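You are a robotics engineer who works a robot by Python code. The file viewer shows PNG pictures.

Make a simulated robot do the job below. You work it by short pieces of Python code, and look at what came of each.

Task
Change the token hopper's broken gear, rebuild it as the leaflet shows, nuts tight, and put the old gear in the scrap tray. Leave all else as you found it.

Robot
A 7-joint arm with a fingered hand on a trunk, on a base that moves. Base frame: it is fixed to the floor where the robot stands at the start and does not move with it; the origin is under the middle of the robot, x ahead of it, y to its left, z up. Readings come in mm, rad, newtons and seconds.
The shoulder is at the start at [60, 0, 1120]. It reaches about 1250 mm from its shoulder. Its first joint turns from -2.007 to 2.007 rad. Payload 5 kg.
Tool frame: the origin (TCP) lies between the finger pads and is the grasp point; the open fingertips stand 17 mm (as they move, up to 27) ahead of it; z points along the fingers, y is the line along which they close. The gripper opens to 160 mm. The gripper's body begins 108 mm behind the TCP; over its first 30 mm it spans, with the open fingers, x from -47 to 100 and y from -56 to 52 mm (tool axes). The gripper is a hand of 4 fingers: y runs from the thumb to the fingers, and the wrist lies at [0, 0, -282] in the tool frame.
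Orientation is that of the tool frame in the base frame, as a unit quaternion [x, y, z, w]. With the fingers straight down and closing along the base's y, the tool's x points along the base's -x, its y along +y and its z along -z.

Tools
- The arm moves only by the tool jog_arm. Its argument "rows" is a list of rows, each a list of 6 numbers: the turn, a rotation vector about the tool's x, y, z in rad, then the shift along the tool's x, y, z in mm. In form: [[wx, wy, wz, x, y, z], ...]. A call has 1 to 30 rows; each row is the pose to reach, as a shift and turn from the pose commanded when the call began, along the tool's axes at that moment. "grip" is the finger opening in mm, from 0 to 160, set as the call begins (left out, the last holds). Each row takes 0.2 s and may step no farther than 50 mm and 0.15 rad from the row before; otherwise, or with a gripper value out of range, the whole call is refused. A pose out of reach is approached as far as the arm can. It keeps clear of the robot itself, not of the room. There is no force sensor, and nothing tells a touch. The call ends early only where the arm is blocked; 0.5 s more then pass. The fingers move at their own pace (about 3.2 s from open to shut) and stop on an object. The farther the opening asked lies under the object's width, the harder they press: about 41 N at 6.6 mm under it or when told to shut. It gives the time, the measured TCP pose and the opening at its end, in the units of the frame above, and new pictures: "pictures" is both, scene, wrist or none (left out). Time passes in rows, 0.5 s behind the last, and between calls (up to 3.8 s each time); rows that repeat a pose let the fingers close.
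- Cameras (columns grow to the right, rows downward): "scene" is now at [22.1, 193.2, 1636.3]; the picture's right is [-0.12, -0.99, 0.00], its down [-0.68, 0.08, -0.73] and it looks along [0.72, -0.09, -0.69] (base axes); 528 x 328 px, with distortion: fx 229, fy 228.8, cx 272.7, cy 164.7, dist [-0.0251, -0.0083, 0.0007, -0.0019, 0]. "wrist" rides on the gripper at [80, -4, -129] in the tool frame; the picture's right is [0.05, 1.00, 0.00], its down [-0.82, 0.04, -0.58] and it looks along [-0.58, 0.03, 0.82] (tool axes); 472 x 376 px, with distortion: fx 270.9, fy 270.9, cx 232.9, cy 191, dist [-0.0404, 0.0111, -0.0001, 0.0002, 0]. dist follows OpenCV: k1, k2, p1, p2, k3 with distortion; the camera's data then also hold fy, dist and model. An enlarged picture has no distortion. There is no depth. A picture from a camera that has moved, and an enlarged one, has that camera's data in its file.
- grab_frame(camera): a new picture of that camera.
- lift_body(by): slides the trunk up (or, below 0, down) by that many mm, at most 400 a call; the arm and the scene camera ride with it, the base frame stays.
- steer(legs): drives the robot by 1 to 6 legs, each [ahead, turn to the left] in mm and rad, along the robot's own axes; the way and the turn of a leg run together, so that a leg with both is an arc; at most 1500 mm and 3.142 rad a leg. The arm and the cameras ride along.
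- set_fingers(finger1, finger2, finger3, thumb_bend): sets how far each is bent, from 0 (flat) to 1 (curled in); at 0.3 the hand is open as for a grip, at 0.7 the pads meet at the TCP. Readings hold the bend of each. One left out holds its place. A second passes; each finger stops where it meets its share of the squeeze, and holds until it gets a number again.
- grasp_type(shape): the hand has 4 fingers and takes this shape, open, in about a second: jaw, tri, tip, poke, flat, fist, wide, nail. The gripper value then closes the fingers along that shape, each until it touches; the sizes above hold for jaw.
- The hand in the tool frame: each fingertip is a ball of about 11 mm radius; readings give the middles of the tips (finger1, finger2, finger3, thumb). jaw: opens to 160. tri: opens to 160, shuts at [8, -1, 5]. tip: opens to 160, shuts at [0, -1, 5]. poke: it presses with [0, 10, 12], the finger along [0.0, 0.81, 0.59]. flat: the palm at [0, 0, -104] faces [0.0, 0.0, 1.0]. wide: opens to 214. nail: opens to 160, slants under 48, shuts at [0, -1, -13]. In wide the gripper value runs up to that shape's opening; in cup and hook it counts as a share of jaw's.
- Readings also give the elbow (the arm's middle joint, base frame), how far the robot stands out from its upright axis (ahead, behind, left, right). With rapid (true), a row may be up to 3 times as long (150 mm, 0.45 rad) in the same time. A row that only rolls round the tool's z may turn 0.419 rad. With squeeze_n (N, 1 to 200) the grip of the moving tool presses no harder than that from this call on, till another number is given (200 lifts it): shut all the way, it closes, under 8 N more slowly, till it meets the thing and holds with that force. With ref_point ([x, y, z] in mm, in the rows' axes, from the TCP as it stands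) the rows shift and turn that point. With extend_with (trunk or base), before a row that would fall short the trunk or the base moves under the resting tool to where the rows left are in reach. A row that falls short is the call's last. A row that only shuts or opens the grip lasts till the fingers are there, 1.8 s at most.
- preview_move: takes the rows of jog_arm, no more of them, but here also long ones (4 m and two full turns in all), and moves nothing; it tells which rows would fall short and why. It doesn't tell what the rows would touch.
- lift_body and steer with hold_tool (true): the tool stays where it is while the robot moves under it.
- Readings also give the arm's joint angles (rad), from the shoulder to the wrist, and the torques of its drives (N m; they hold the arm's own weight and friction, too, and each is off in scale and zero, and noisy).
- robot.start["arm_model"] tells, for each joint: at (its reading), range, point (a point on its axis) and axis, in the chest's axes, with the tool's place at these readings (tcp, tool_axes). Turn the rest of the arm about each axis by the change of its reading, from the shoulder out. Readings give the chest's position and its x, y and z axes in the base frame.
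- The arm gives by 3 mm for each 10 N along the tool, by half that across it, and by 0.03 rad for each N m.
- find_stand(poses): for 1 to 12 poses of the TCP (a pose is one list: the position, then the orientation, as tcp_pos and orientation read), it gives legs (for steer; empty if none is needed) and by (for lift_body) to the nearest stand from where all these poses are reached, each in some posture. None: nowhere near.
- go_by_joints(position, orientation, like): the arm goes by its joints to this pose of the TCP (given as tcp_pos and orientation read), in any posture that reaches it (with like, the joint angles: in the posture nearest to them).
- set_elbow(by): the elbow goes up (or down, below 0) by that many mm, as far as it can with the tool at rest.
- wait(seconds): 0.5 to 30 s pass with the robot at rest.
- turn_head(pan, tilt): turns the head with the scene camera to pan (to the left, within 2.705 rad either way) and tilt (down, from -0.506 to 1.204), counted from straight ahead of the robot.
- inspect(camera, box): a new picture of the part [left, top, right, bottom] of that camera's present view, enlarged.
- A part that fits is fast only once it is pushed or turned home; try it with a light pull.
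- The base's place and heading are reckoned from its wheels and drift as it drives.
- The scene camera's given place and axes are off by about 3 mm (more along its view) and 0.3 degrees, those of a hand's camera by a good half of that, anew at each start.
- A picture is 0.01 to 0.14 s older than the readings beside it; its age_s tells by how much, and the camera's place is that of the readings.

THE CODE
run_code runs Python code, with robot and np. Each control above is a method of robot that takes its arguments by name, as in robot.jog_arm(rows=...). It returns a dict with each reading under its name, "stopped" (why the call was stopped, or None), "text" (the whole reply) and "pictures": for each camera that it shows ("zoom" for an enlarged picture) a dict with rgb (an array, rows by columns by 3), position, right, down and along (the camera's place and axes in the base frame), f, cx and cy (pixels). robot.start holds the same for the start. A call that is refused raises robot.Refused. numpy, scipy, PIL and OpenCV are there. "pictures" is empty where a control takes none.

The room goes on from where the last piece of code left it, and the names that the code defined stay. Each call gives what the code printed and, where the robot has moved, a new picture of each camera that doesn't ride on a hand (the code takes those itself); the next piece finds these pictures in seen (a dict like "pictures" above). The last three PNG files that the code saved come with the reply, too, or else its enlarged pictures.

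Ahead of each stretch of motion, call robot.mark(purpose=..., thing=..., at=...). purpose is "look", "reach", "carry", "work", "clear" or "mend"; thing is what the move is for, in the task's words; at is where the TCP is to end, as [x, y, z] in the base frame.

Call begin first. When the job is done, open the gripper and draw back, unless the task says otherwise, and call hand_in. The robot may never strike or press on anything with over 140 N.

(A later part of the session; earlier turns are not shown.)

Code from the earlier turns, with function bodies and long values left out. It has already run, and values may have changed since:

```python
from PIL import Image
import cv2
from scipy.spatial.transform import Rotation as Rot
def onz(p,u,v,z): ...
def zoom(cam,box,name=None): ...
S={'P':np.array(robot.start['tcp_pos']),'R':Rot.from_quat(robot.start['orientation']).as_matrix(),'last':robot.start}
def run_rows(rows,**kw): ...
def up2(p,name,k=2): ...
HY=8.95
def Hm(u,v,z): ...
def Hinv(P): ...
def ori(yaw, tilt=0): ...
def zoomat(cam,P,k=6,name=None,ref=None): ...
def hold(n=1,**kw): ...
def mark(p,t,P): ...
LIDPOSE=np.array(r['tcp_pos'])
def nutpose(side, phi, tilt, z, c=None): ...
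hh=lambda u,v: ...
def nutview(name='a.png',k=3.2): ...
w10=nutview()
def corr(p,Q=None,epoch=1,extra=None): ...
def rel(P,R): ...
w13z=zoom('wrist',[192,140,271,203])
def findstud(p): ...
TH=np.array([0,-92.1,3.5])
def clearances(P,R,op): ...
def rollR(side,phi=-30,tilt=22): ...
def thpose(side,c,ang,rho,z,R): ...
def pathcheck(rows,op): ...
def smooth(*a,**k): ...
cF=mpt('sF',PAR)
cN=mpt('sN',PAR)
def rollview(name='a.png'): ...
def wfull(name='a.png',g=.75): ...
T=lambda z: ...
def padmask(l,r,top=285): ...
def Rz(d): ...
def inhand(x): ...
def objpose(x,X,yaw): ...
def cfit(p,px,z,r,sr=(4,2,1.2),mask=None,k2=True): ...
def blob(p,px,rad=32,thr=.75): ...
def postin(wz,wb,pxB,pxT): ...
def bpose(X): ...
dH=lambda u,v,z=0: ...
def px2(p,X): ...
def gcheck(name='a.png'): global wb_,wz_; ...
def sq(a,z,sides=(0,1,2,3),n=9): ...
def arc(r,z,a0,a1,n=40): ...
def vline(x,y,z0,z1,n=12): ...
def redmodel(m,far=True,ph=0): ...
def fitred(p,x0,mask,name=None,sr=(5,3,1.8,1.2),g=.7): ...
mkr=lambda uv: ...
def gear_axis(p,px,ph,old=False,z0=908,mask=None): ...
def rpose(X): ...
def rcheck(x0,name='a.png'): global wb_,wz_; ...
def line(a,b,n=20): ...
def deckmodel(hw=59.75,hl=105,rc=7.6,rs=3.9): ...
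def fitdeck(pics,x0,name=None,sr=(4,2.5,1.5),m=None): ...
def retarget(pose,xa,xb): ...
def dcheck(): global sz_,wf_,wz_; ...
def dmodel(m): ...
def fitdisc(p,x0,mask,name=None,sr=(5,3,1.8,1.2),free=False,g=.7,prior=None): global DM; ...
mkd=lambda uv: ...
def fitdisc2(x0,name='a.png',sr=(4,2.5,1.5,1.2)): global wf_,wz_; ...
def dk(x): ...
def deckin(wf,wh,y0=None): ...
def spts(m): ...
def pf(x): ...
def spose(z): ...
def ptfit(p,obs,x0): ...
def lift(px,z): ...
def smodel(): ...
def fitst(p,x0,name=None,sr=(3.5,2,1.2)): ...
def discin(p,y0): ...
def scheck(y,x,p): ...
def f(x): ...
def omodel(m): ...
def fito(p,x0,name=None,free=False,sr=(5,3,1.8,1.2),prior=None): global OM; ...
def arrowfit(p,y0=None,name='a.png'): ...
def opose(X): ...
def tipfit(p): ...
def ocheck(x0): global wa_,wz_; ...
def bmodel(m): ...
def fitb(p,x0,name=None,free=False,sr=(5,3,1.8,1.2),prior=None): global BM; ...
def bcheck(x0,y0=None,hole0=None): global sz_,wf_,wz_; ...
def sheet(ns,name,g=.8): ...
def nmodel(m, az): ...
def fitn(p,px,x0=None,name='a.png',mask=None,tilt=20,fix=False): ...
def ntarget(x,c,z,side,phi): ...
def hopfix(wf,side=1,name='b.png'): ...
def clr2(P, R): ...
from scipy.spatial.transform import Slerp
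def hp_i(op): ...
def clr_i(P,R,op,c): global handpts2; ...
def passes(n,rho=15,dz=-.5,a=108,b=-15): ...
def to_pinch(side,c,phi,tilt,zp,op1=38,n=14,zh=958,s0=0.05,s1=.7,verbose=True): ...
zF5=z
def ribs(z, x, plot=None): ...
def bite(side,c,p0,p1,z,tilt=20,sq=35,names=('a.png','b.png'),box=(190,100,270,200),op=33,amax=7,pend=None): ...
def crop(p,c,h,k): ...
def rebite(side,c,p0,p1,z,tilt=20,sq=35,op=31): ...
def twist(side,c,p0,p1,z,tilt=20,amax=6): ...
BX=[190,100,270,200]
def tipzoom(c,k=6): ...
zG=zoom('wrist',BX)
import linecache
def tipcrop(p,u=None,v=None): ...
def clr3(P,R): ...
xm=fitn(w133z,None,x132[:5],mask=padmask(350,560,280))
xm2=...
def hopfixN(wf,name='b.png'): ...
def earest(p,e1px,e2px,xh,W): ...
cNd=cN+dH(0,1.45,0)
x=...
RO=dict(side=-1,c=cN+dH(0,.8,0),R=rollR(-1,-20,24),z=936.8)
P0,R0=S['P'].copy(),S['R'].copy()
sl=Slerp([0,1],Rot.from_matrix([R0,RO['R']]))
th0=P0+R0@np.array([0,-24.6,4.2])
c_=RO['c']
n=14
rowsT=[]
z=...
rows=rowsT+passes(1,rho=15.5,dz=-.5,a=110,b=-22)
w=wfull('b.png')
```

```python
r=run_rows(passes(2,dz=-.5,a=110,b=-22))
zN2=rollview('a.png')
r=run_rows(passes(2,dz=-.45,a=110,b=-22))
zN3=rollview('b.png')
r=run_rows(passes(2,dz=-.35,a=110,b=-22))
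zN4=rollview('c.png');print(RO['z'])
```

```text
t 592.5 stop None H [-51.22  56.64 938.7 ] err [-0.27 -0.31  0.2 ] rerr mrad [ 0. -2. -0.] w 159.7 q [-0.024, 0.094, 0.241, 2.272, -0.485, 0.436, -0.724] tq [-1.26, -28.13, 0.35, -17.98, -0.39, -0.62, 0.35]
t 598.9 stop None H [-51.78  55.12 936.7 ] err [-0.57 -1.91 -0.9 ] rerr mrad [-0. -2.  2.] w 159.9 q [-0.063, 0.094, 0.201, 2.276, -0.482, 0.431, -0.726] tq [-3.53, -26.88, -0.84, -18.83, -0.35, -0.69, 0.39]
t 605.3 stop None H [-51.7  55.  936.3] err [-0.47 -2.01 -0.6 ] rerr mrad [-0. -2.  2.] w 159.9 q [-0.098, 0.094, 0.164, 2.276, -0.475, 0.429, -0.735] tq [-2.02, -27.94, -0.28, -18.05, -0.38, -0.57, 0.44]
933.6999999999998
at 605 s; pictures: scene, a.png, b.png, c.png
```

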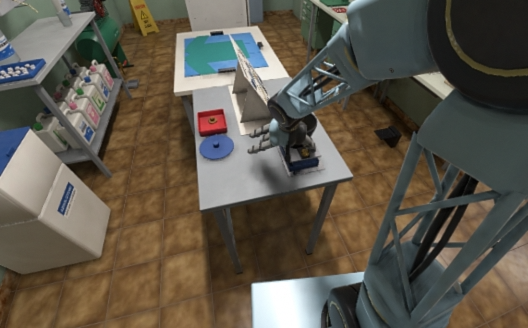

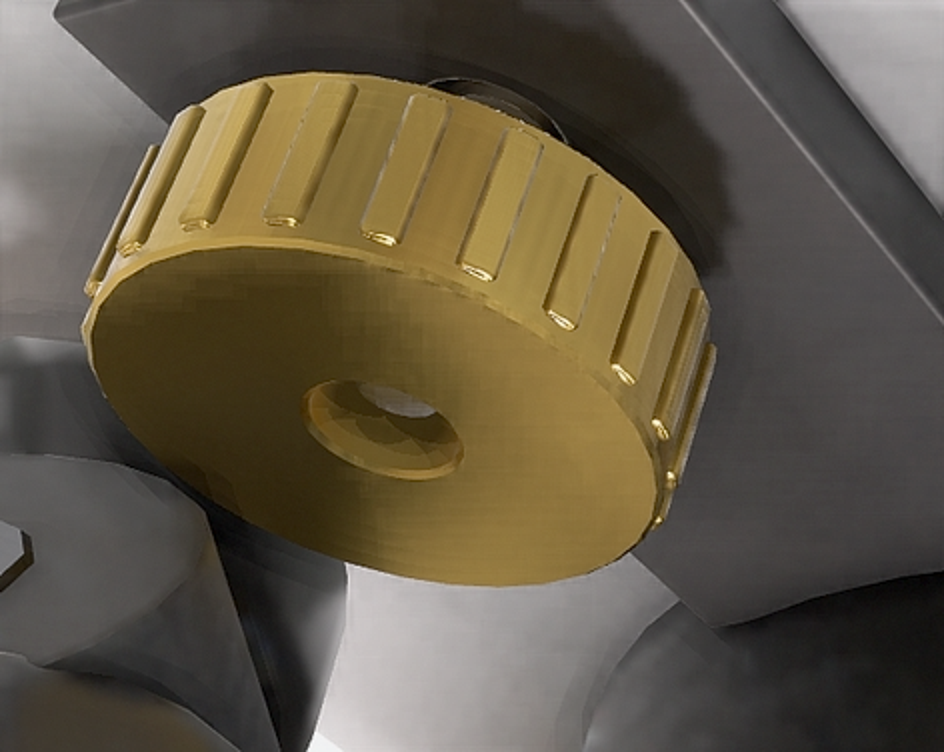

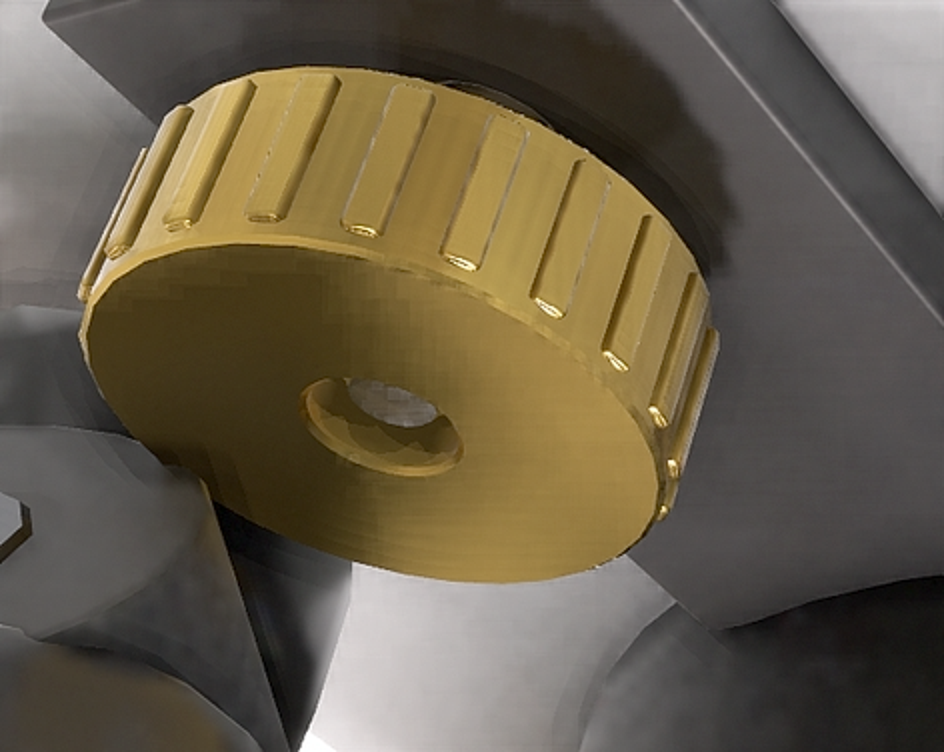

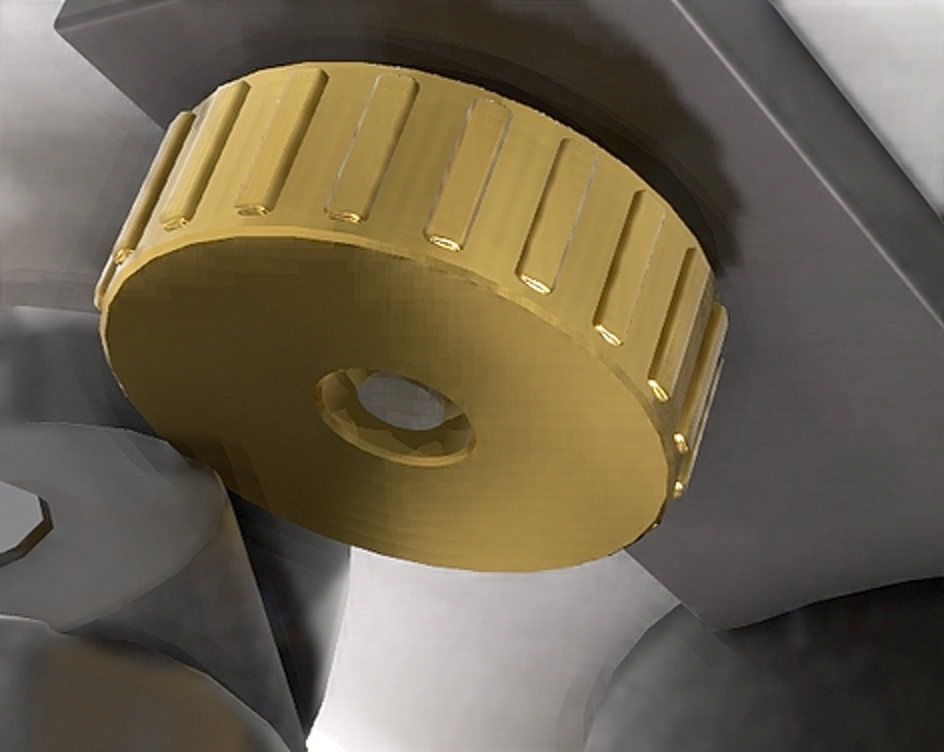

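```python
r=run_rows(passes(2,rho=14.5,dz=-.1,a=110,b=-22))
zN5=rollview('a.png')
r=run_rows(passes(1,rho=14.5,dz=0,a=110,b=-22))
zN6=rollview('b.png')
```

```text
t 611.7 stop None H [-50.24  55.26 935.8 ] err [ 0.93 -1.51 -0.9 ] rerr mrad [-0. -2.  2.] w 159.9 q [-0.131, 0.096, 0.127, 2.276, -0.468, 0.426, -0.74] tq [-2.54, -29.29, -0.55, -18.46, -0.42, -0.81, 0.39]
t 615.2 stop None H [-49.13  55.79 936.6 ] err [ 1.93 -0.81 -0.1 ] rerr mrad [ 0. -2. -0.] w 159.8 q [-0.147, 0.096, 0.112, 2.274, -0.461, 0.428, -0.747] tq [-1.34, -27.84, -0.68, -18.66, -0.33, -0.55, 0.31]
at 615 s; pictures: scene, a.png, b.png
```

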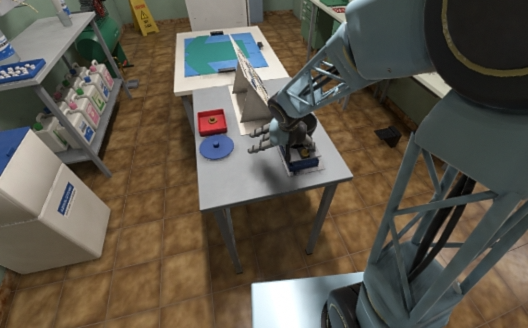

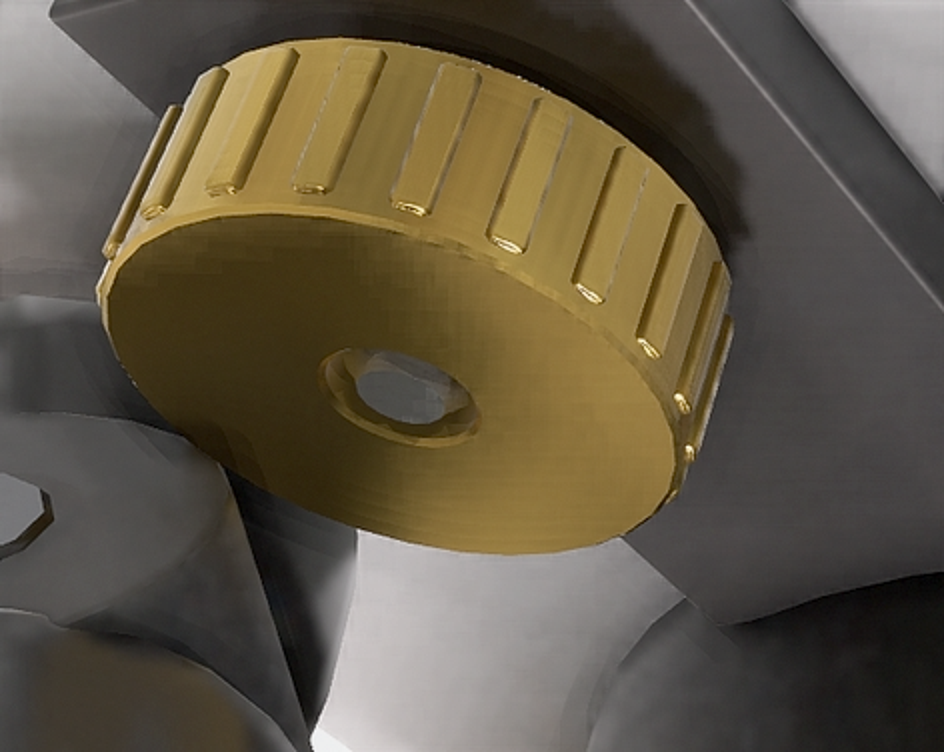

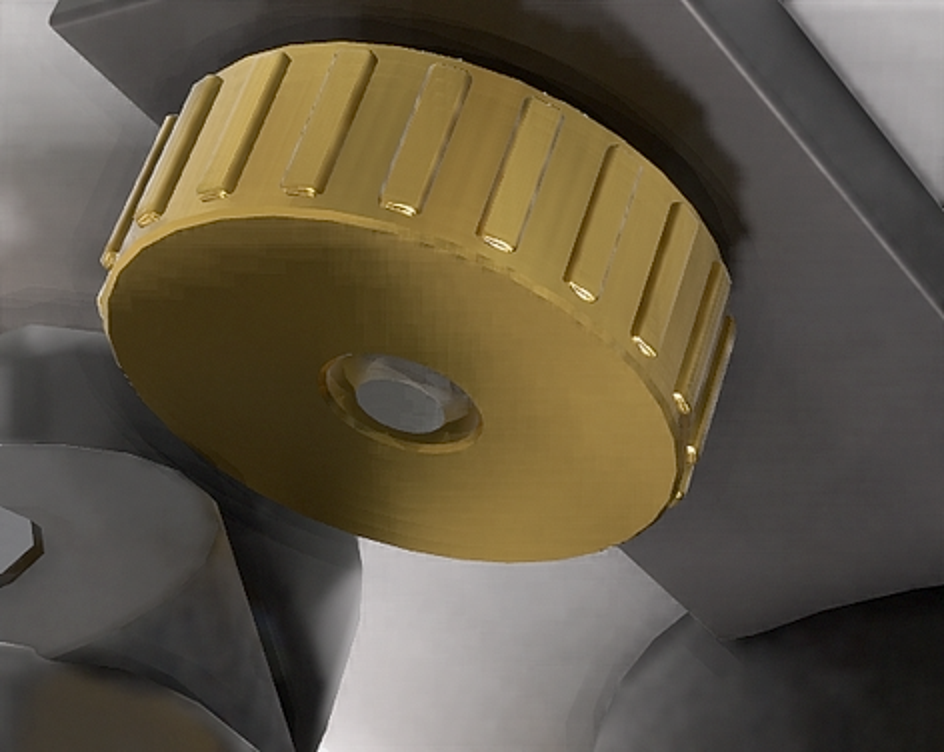

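```python
cQ=cN+dH(-.5,.9,0)
for ph in (32,28,-12,-16,-20): print(ph,clr3(*nutpose(-1,ph,22,935,cQ)),clearances(*nutpose(-1,ph,22,935,cQ),36)['bowl'])
rowsP=to_pinch(-1,cQ,30,22,935.3,op1=36,zh=950,s1=.85,verbose=False)
cl=[]
for k,l in enumerate(rowsP):
    l=np.array(l);P=S['P']+S['R']@l[3:];R=S['R']@Rot.from_rotvec(l[:3]).as_matrix();op=max(36,160-49*.2*(k+1))
    a_=clr_i(P,R,op,cQ);b_=clr_i(P,R,max(36,op-15),cQ);cl.append((a_['bowl'],a_['deck'],a_['nut'],b_['bowl'],b_['nut']))
print(cl)
if min(min(c_[0],c_[3]) for c_ in cl)>8:
    mark('reach','near nut',nutpose(-1,30,22,935.3,cQ)[0])
    r=run_rows(rowsP,grip=36,squeeze_n=45)
    w=wfull(None);xN7=fitn(w,None,x0=[0,-1,3,0,22],name='a.png',mask=None);print(xN7)
    zN7=zoom('wrist',BX);up2(zN7,'b.png')
```

```text
32 {'bowl': 15, 'idle': 56, 'deck': 7} 14
28 {'bowl': 17, 'idle': 54, 'deck': 7} 17
-12 {'bowl': 25, 'idle': 20, 'deck': 7} 25
-16 {'bowl': 21, 'idle': 15, 'deck': 7} 21
-20 {'bowl': 16, 'idle': 11, 'deck': 7} 16
[(13, 7, 4, 12, -1), (14, 9, 7, 14, 2), (15, 11, 10, 14, 5), (16, 14, 12, 13, 6), (16, 13, 12, 13, 6), (15, 13, 12, 13, 6), (15, 13, 12, 13, 6), (14, 13, 12, 14, 5), (14, 12, 12, 14, 5), (14, 10, 11, 14, 4), (14, 9, 9, 15, 2), (14, 8, 7, 15, 4), (15, 7, 4, 15, 4), (15, 4, 4, 15, 4)]
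t 618.4 stop None H [-92.87   0.23 940.7 ] err [ 2.19 -0.33  0.76] rerr mrad [-3. -2.  3.] w 35.8 q [0.127, 0.058, 0.035, 2.299, 0.51, 0.565, -2.761] tq [-1.82, -27.36, 0.15, -16.62, 0.24, -0.31, 0.54]
fit [-1.17 -0.77  2.06 -0.16 22.03] n [117] med 0.16
[-1.17 -0.77  2.06 -0.16 22.03  0.  ]
at 618 s; pictures: scene, a.png, b.png
```

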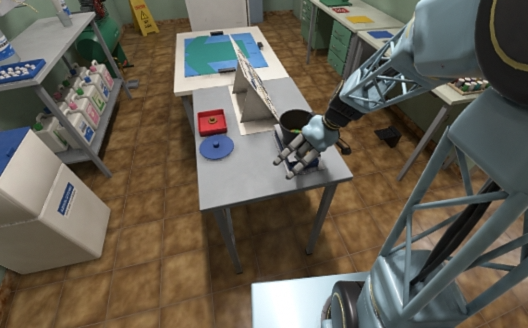

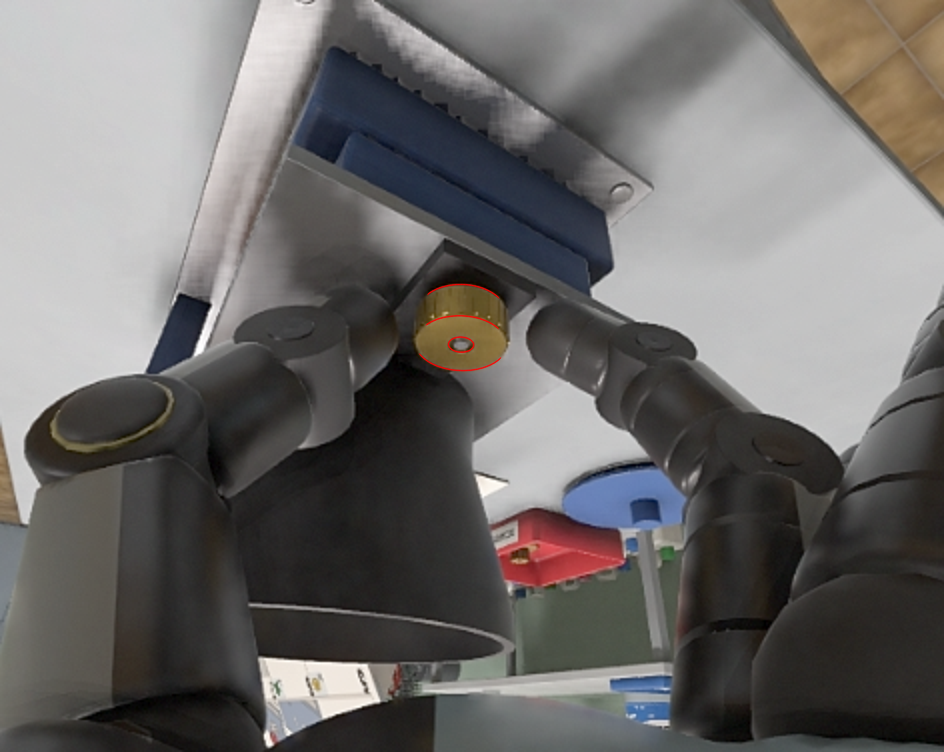

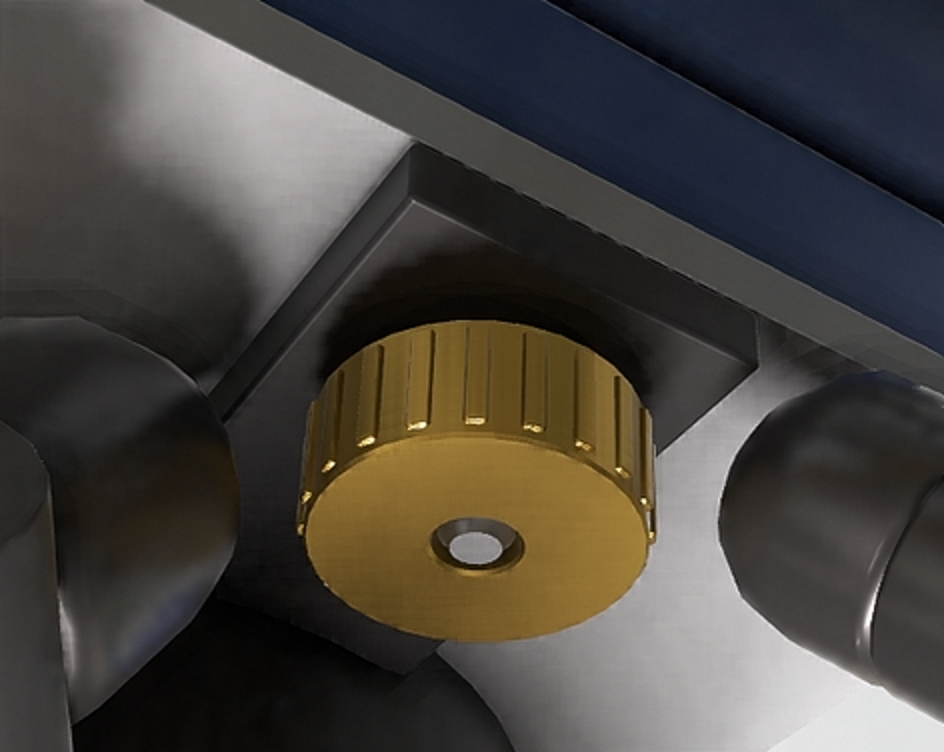

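```python
mark('work','near nut',nutpose(-1,-16,22,935.,cQ)[0])
r=run_rows([rel(*nutpose(-1,30,22,935.,cQ))]*4,grip=0,squeeze_n=45)
za=zoom('wrist',BX);up2(za,'a.png');print(r['fingertips'])
r=twist(-1,cQ,30,-4,935.,tilt=22,amax=7)
zb=zoom('wrist',BX);up2(zb,'b.png');print(r['fingertips'])
r=twist(-1,cQ,-4,-16,935.,tilt=22)
zc=zoom('wrist',BX);up2(zc,'c.png');print(r['fingertips'])
```

```text
t 620.5 stop None H [-92.77   0.21 941.1 ] err [ 2.29 -0.33  1.46] rerr mrad [-1. -2.  5.] w 19.7 q [0.127, 0.058, 0.035, 2.297, 0.51, 0.567, -2.763] tq [-0.58, -24.29, -0.81, -17.12, 0.0, 0.03, 0.36]
[[29.9, 98.4, 2.7], [0.2, 16.5, 4.0], [-29.7, 104.0, 0.4], [-0.1, -21.3, 3.0]]
t 622.0 stop None H [-97.37   1.79 939.2 ] err [-2.63 -0.77 -0.44] rerr mrad [ 1. -1.  3.] w 19.6 q [0.014, 0.007, 0.059, 2.358, 0.054, 0.391, -1.67] tq [-2.63, -25.08, -0.22, -23.77, -0.03, -2.0, 0.5]
[[30.0, 93.9, 4.9], [0.2, 16.5, 4.0], [-30.5, 103.7, 1.2], [-0.1, -21.3, 3.0]]
t 622.8 stop None H [-97.03   2.64 940.6 ] err [-2.64 -0.26  0.96] rerr mrad [ 1. -1.  4.] w 19.7 q [-0.024, 0.01, 0.077, 2.354, -0.19, 0.408, -1.204] tq [0.69, -24.7, -2.78, -25.38, -0.62, -2.29, 0.46]
[[30.0, 93.9, 4.9], [0.2, 16.5, 4.0], [-29.8, 94.5, 5.5], [-0.3, -19.4, 1.8]]
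at 623 s; pictures: scene, a.png, b.png, c.png
```

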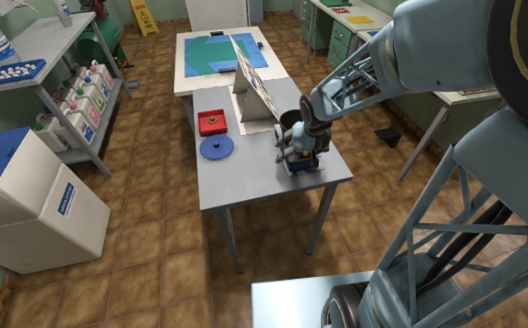

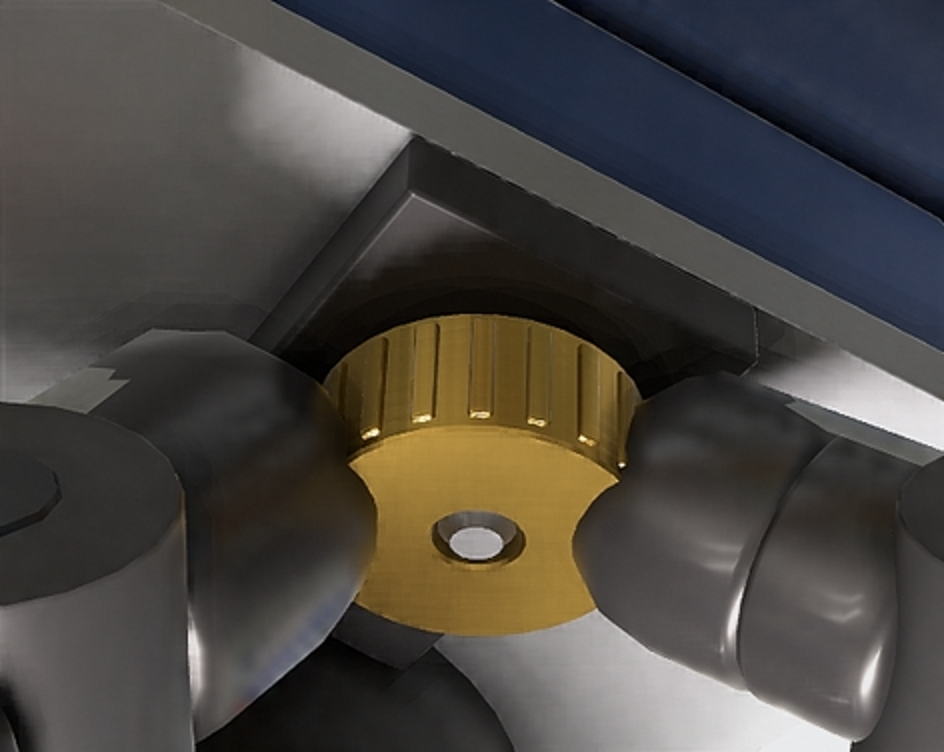

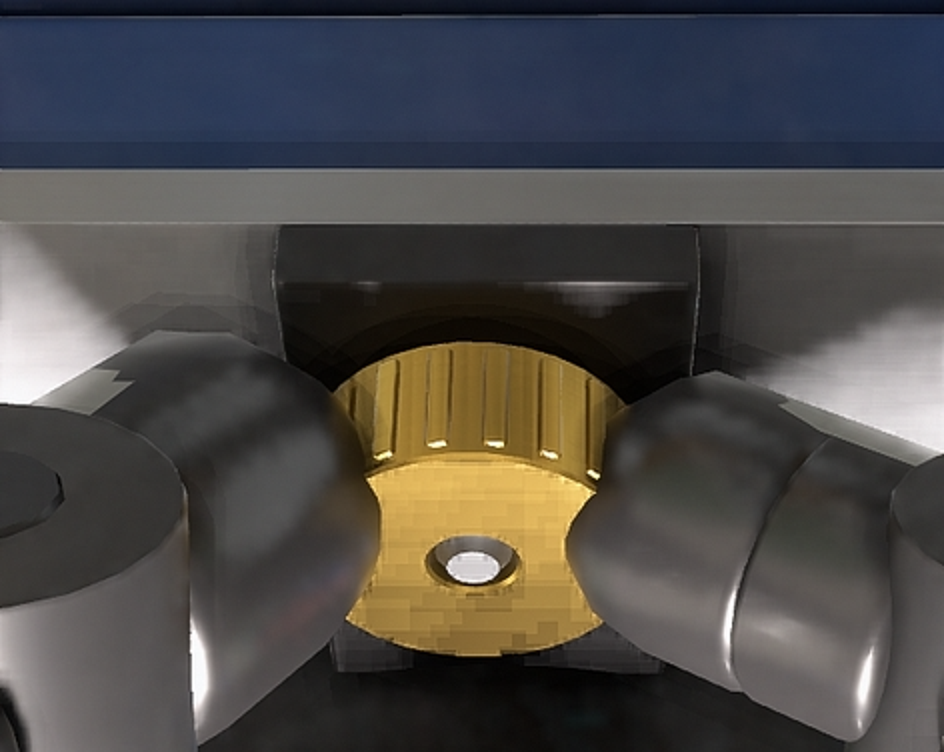

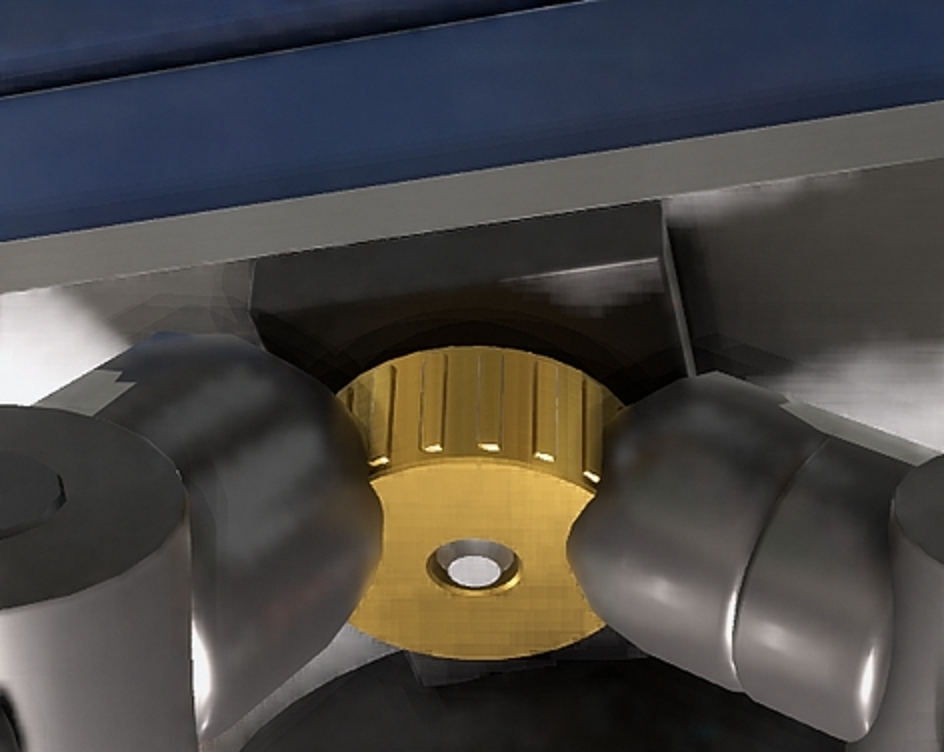

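```python
def cq(ph): return cQ+dH(np.interp(ph,[-16,-4,30],[1.6,1.6,-.6]),0,0)
def turnN(p0,p1,z=934.8,amax=7,lead=0,**kw):
    n=int(np.ceil(abs(p1-p0)/amax))
    return run_rows([[0.]*6]*lead+[rel(*nutpose(-1,p0+(p1-p0)*s,22,z,cq(p0+(p1-p0)*s))) for s in np.linspace(0,1,n+1)[1:]],**kw)
r=turnN(-16,30,amax=8,lead=1,grip=33)
zN8=zoom('wrist',BX)
r=hold(4,grip=0,squeeze_n=45)
za=zoom('wrist',BX);up2(za,'a.png');print(r['fingertips'])
r=turnN(30,-4)
zb=zoom('wrist',BX);up2(zb,'b.png');print(r['fingertips'])
r=turnN(-4,-16)
zc=zoom('wrist',BX);up2(zc,'c.png');print(r['fingertips'])
```

```text
t 625.5 stop None H [-94.25  -0.15 940.3 ] err [ 1.48 -0.83  0.86] rerr mrad [ 0. -3. -1.] w 33.1 q [0.133, 0.056, 0.038, 2.302, 0.517, 0.564, -2.765] tq [-1.9, -26.21, 0.66, -16.74, 0.1, -0.32, 0.37]
t 627.6 stop None H [-94.59  -0.4  940.3 ] err [ 1.18 -1.13  0.86] rerr mrad [ 2. -2. -1.] w 20.8 q [0.133, 0.056, 0.038, 2.302, 0.515, 0.564, -2.761] tq [-1.91, -25.08, 0.85, -16.64, 0.05, -0.12, 0.19]
[[30.4, 99.9, 3.1], [-0.1, 17.9, 4.1], [-30.2, 97.0, 4.3], [0.1, -21.2, 2.9]]
t 629.2 stop None H [-97.67   2.45 939.6 ] err [-4.61 -0.43  0.16] rerr mrad [-3.  1. 14.] w 20.9 q [0.014, 0.009, 0.061, 2.358, 0.052, 0.393, -1.681] tq [-1.29, -25.61, 1.24, -29.05, 0.14, -3.56, 0.59]
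[[29.5, 93.9, 4.2], [-0.1, 16.3, 4.1], [-30.2, 97.0, 4.3], [-0.1, -19.9, 3.7]]
t 629.9 stop None H [-96.5    2.76 940.3 ] err [-3.72 -0.32  0.86] rerr mrad [-3. -1. 16.] w 20.9 q [-0.028, 0.012, 0.073, 2.354, -0.201, 0.407, -1.203] tq [0.75, -25.56, -2.52, -28.13, -0.54, -3.25, 0.5]
[[29.9, 95.2, 5.5], [-0.1, 16.3, 4.1], [-30.2, 97.0, 4.3], [-0.1, -19.9, 3.7]]
at 630 s; pictures: scene, a.png, b.png, c.png
```

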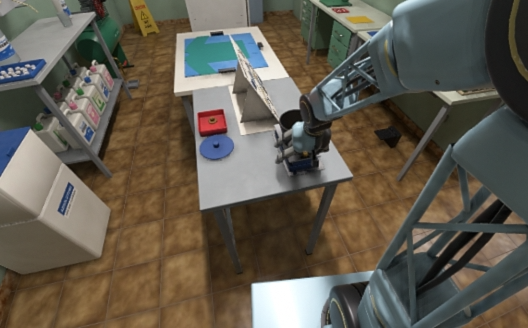

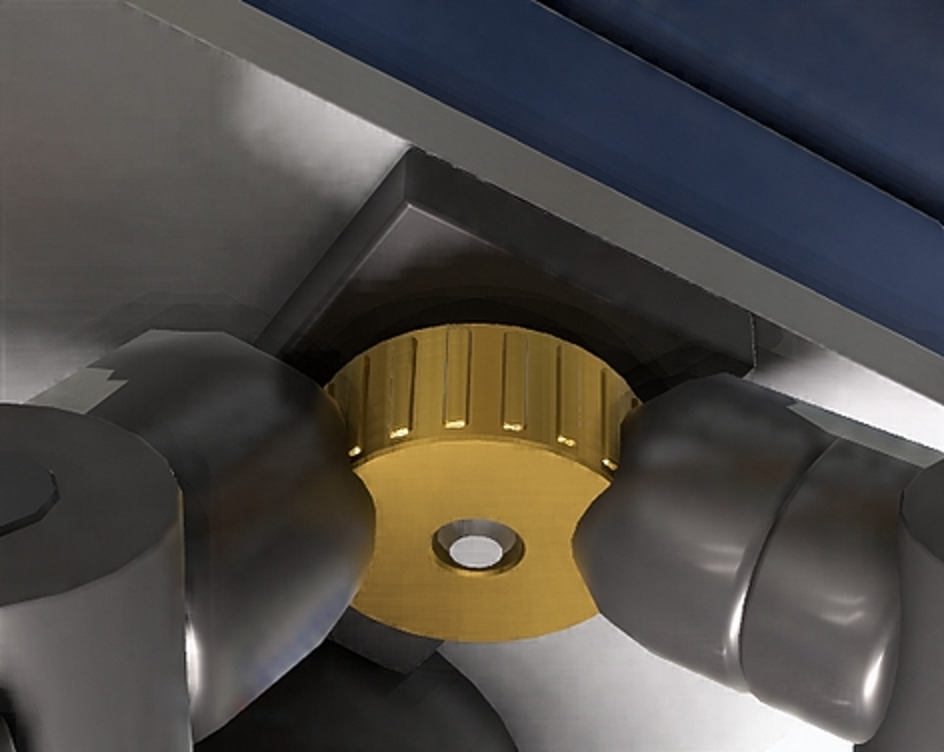

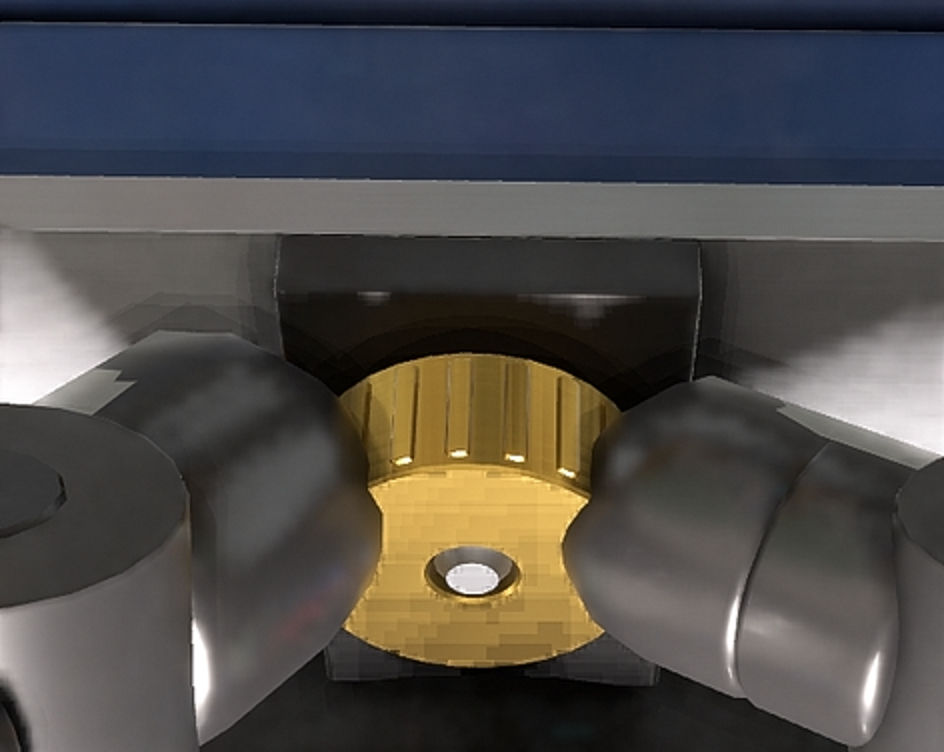

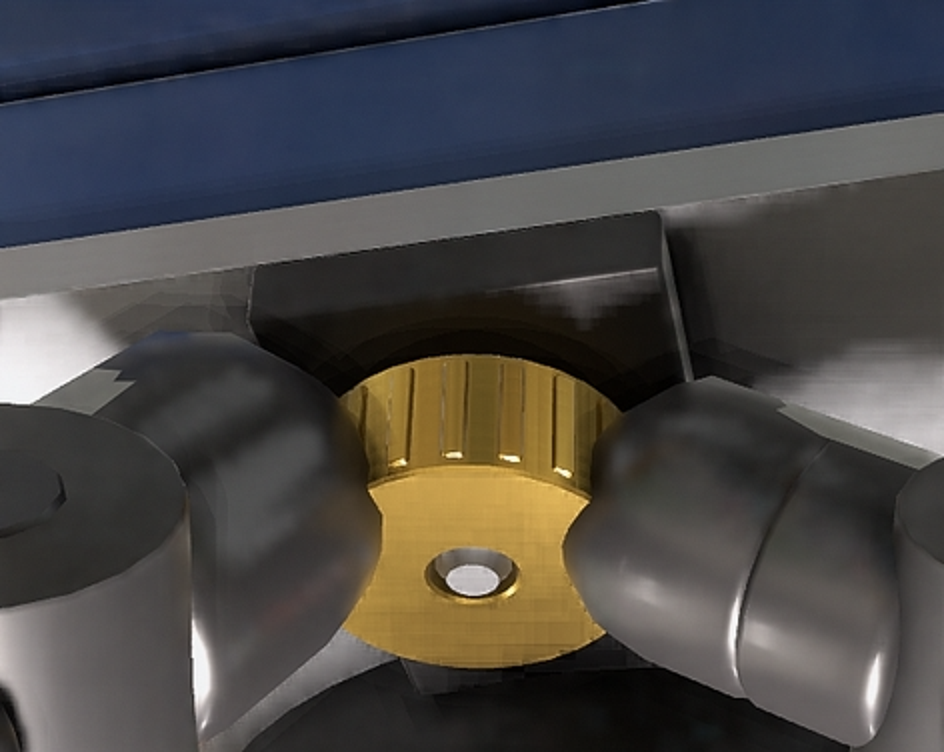

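```python
def tipcrop2(p,u,v,cc):
    q=corr(p);d=np.linalg.norm(q['position']-np.r_[cc[:2],937.7]);h=5.2*p['f']/d
    el=np.degrees(np.arcsin((q['position'][2]-937.7)/d))
    im=cv2.resize(crop(p,(u,v),h,220/h),(440,440)).copy();cv2.putText(im,'el %.1f'%el,(5,20),0,.7,(255,0,0),2);return im
u8,v8=findstud(zN8)
ims=[tipcrop2(w10,230,204,cN),tipcrop2(zN7,238,273,cN),tipcrop2(zN8,u8,v8,cN),tipcrop2(w13z,235,187,cN),tipcrop2(zF5,235,261,cF),tipcrop2(zG,233,272,cF)]
Image.fromarray(np.vstack([np.hstack(ims[:3]),np.hstack(ims[3:])])).save('a.png')
```

```text
at 630 s; pictures: a.png
```

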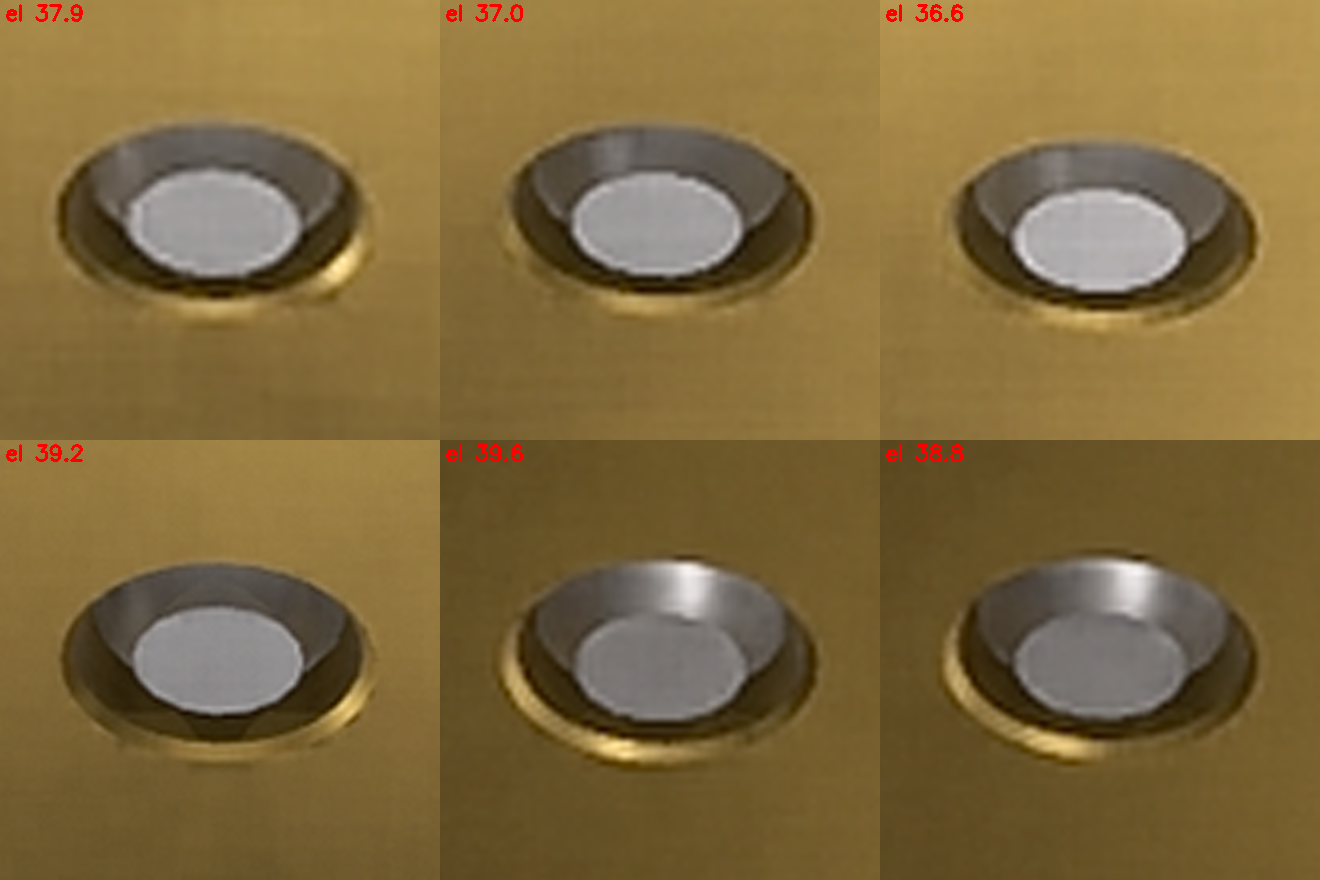

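```python
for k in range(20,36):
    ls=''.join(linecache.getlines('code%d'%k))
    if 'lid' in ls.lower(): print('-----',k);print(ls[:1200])
print(LIDPOSE)
sL=zoomat('scene',Hm(95,305,865),6,'a.png')
```

```text
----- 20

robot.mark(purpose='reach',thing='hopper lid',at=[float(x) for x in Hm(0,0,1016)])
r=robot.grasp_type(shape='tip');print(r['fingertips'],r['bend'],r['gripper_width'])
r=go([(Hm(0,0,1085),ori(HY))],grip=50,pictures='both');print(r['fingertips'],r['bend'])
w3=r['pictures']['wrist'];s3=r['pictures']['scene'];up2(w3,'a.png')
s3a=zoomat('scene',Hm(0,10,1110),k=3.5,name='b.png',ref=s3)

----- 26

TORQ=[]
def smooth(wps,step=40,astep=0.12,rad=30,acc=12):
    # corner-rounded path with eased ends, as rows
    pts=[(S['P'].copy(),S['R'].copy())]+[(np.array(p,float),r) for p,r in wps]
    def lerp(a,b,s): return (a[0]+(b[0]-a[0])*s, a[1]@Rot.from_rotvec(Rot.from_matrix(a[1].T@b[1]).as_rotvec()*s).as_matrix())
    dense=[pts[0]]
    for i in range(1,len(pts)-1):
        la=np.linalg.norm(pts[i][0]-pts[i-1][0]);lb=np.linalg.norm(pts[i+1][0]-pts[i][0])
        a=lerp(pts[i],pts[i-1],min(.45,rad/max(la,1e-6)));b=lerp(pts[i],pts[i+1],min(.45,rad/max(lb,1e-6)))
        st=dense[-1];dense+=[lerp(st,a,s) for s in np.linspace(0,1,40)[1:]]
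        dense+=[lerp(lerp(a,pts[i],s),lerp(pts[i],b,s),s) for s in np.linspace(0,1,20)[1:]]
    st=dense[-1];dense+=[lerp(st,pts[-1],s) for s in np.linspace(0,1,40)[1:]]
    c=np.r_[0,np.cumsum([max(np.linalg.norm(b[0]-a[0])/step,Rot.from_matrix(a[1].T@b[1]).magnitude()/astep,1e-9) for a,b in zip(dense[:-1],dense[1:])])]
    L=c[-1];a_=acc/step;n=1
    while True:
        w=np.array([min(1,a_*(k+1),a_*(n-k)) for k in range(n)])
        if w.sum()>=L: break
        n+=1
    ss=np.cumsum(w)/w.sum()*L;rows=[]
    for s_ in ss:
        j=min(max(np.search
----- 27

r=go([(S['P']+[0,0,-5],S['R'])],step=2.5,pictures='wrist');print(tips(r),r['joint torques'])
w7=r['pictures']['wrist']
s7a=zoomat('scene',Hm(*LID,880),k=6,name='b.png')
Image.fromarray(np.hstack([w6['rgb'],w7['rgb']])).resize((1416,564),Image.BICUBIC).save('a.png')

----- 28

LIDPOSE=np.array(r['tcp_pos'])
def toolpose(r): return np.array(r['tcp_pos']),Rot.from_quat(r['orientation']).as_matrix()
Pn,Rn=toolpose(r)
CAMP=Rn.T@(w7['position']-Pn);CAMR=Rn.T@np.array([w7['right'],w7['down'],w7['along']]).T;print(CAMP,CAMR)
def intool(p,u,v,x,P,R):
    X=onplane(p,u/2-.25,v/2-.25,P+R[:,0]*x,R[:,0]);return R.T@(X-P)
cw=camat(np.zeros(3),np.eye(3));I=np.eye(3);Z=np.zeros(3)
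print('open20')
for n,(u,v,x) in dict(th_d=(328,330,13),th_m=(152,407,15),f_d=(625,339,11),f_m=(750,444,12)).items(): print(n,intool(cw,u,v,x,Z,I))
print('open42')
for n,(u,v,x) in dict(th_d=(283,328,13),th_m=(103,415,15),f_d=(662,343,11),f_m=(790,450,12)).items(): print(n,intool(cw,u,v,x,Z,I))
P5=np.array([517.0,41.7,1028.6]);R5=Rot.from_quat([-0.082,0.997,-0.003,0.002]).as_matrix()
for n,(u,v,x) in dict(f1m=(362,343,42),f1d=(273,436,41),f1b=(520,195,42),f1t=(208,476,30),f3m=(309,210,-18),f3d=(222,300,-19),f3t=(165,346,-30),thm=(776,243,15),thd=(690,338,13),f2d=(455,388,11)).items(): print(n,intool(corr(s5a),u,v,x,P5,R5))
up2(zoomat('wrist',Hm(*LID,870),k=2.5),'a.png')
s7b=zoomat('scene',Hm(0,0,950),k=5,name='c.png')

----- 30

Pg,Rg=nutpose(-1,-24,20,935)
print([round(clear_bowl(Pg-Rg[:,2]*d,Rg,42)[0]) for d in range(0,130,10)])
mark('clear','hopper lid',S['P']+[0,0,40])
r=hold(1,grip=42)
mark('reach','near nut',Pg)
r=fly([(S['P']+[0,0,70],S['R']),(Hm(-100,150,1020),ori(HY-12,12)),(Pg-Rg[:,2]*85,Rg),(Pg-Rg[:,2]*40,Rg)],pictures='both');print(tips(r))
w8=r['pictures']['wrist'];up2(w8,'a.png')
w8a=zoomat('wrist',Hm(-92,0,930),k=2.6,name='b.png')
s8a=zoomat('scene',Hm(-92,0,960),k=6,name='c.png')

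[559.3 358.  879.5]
at 630 s; pictures: a.png
```

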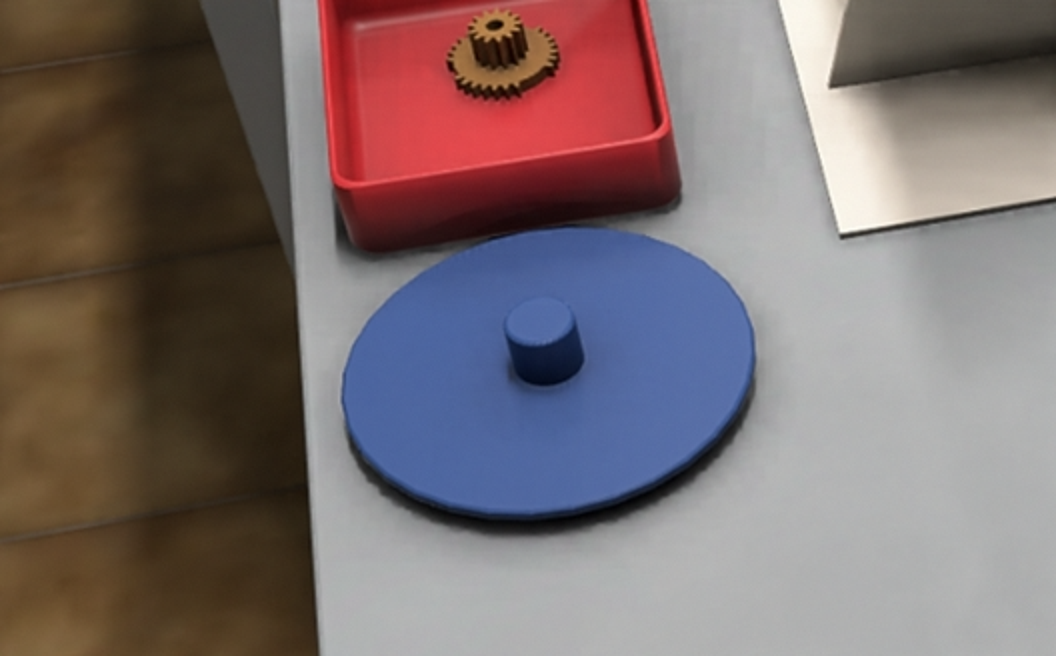

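```python
KB=onz(corr(sL),*hh(540,320),880.3);print('knob',Hinv(KB),Hinv(LIDPOSE))
RL=ori(HY)
PL=np.r_[(KB[:2]+LIDPOSE[:2])/2,879.5]
wps=[nutpose(-1,-12,22,952,cQ),nutpose(-1,-2,20,985,cQ+dH(-16,4,0)),(Hm(-100,110,1010),ori(HY,10)),(Hm(60,280,975),RL),(PL+[0,0,52],RL),(PL+[0,0,30],RL)]
rows=[[0.]*6]+smooth(wps,42,.12,30,11);print(len(rows),pathcheck(rows[1:],42))
print([clr2(S['P']+S['R']@np.array(l[3:]),S['R']@Rot.from_rotvec(l[:3]).as_matrix())['bowl'] for l in rows[:8]])
print([clearances(S['P']+S['R']@np.array(l[3:]),S['R']@Rot.from_rotvec(l[:3]).as_matrix(),42)['bowl'] for l in rows])
```

```text
knob [ 97.55 304.69 880.3 ] [ 90.38 305.75 879.5 ]
16 {'bowl': 24, 'leaf': 82, 'rib': 162, 'sens': 133, 'deck': 14}
[14, 16, 23, 36, 67, 101, 131, 146]
[20, 24, 27, 33, 28, 29, 37, 38, 46, 61, 84, 115, 144, 162, 172, 174]
at 630 s; pictures: none, as the robot has not moved
```

```python
PL=np.r_[KB[:2]+dH(-1,1,0)[:2],879.5]
wps=[nutpose(-1,-12,22,952,cQ),nutpose(-1,-2,20,985,cQ+dH(-16,4,0)),(Hm(-100,110,1010),ori(HY,10)),(Hm(60,280,975),RL),(PL+[0,0,52],RL),(PL+[0,0,28],RL)]
rows=[[0.]*6]+smooth(wps,42,.12,30,11)
mark('reach','hopper lid',PL)
r=run_rows(rows,grip=42,squeeze_n=20)
w140=wfull('b.png');w140z=nutview('a.png')
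s140=zoomat('scene',Hm(-40,0,950),5,'c.png')
```

```text
t 634.6 stop None H [ 95.67 304.66 905.9 ] err [-0.7  -1.16 -1.6 ] rerr mrad [-2. -0. -1.] w 42.4 q [-0.328, 0.62, 0.269, 1.499, -0.182, 1.047, -1.094] tq [-1.33, -56.77, 3.42, -19.97, -0.12, -0.21, 0.33]
at 635 s; pictures: scene, b.png, a.png, c.png
```

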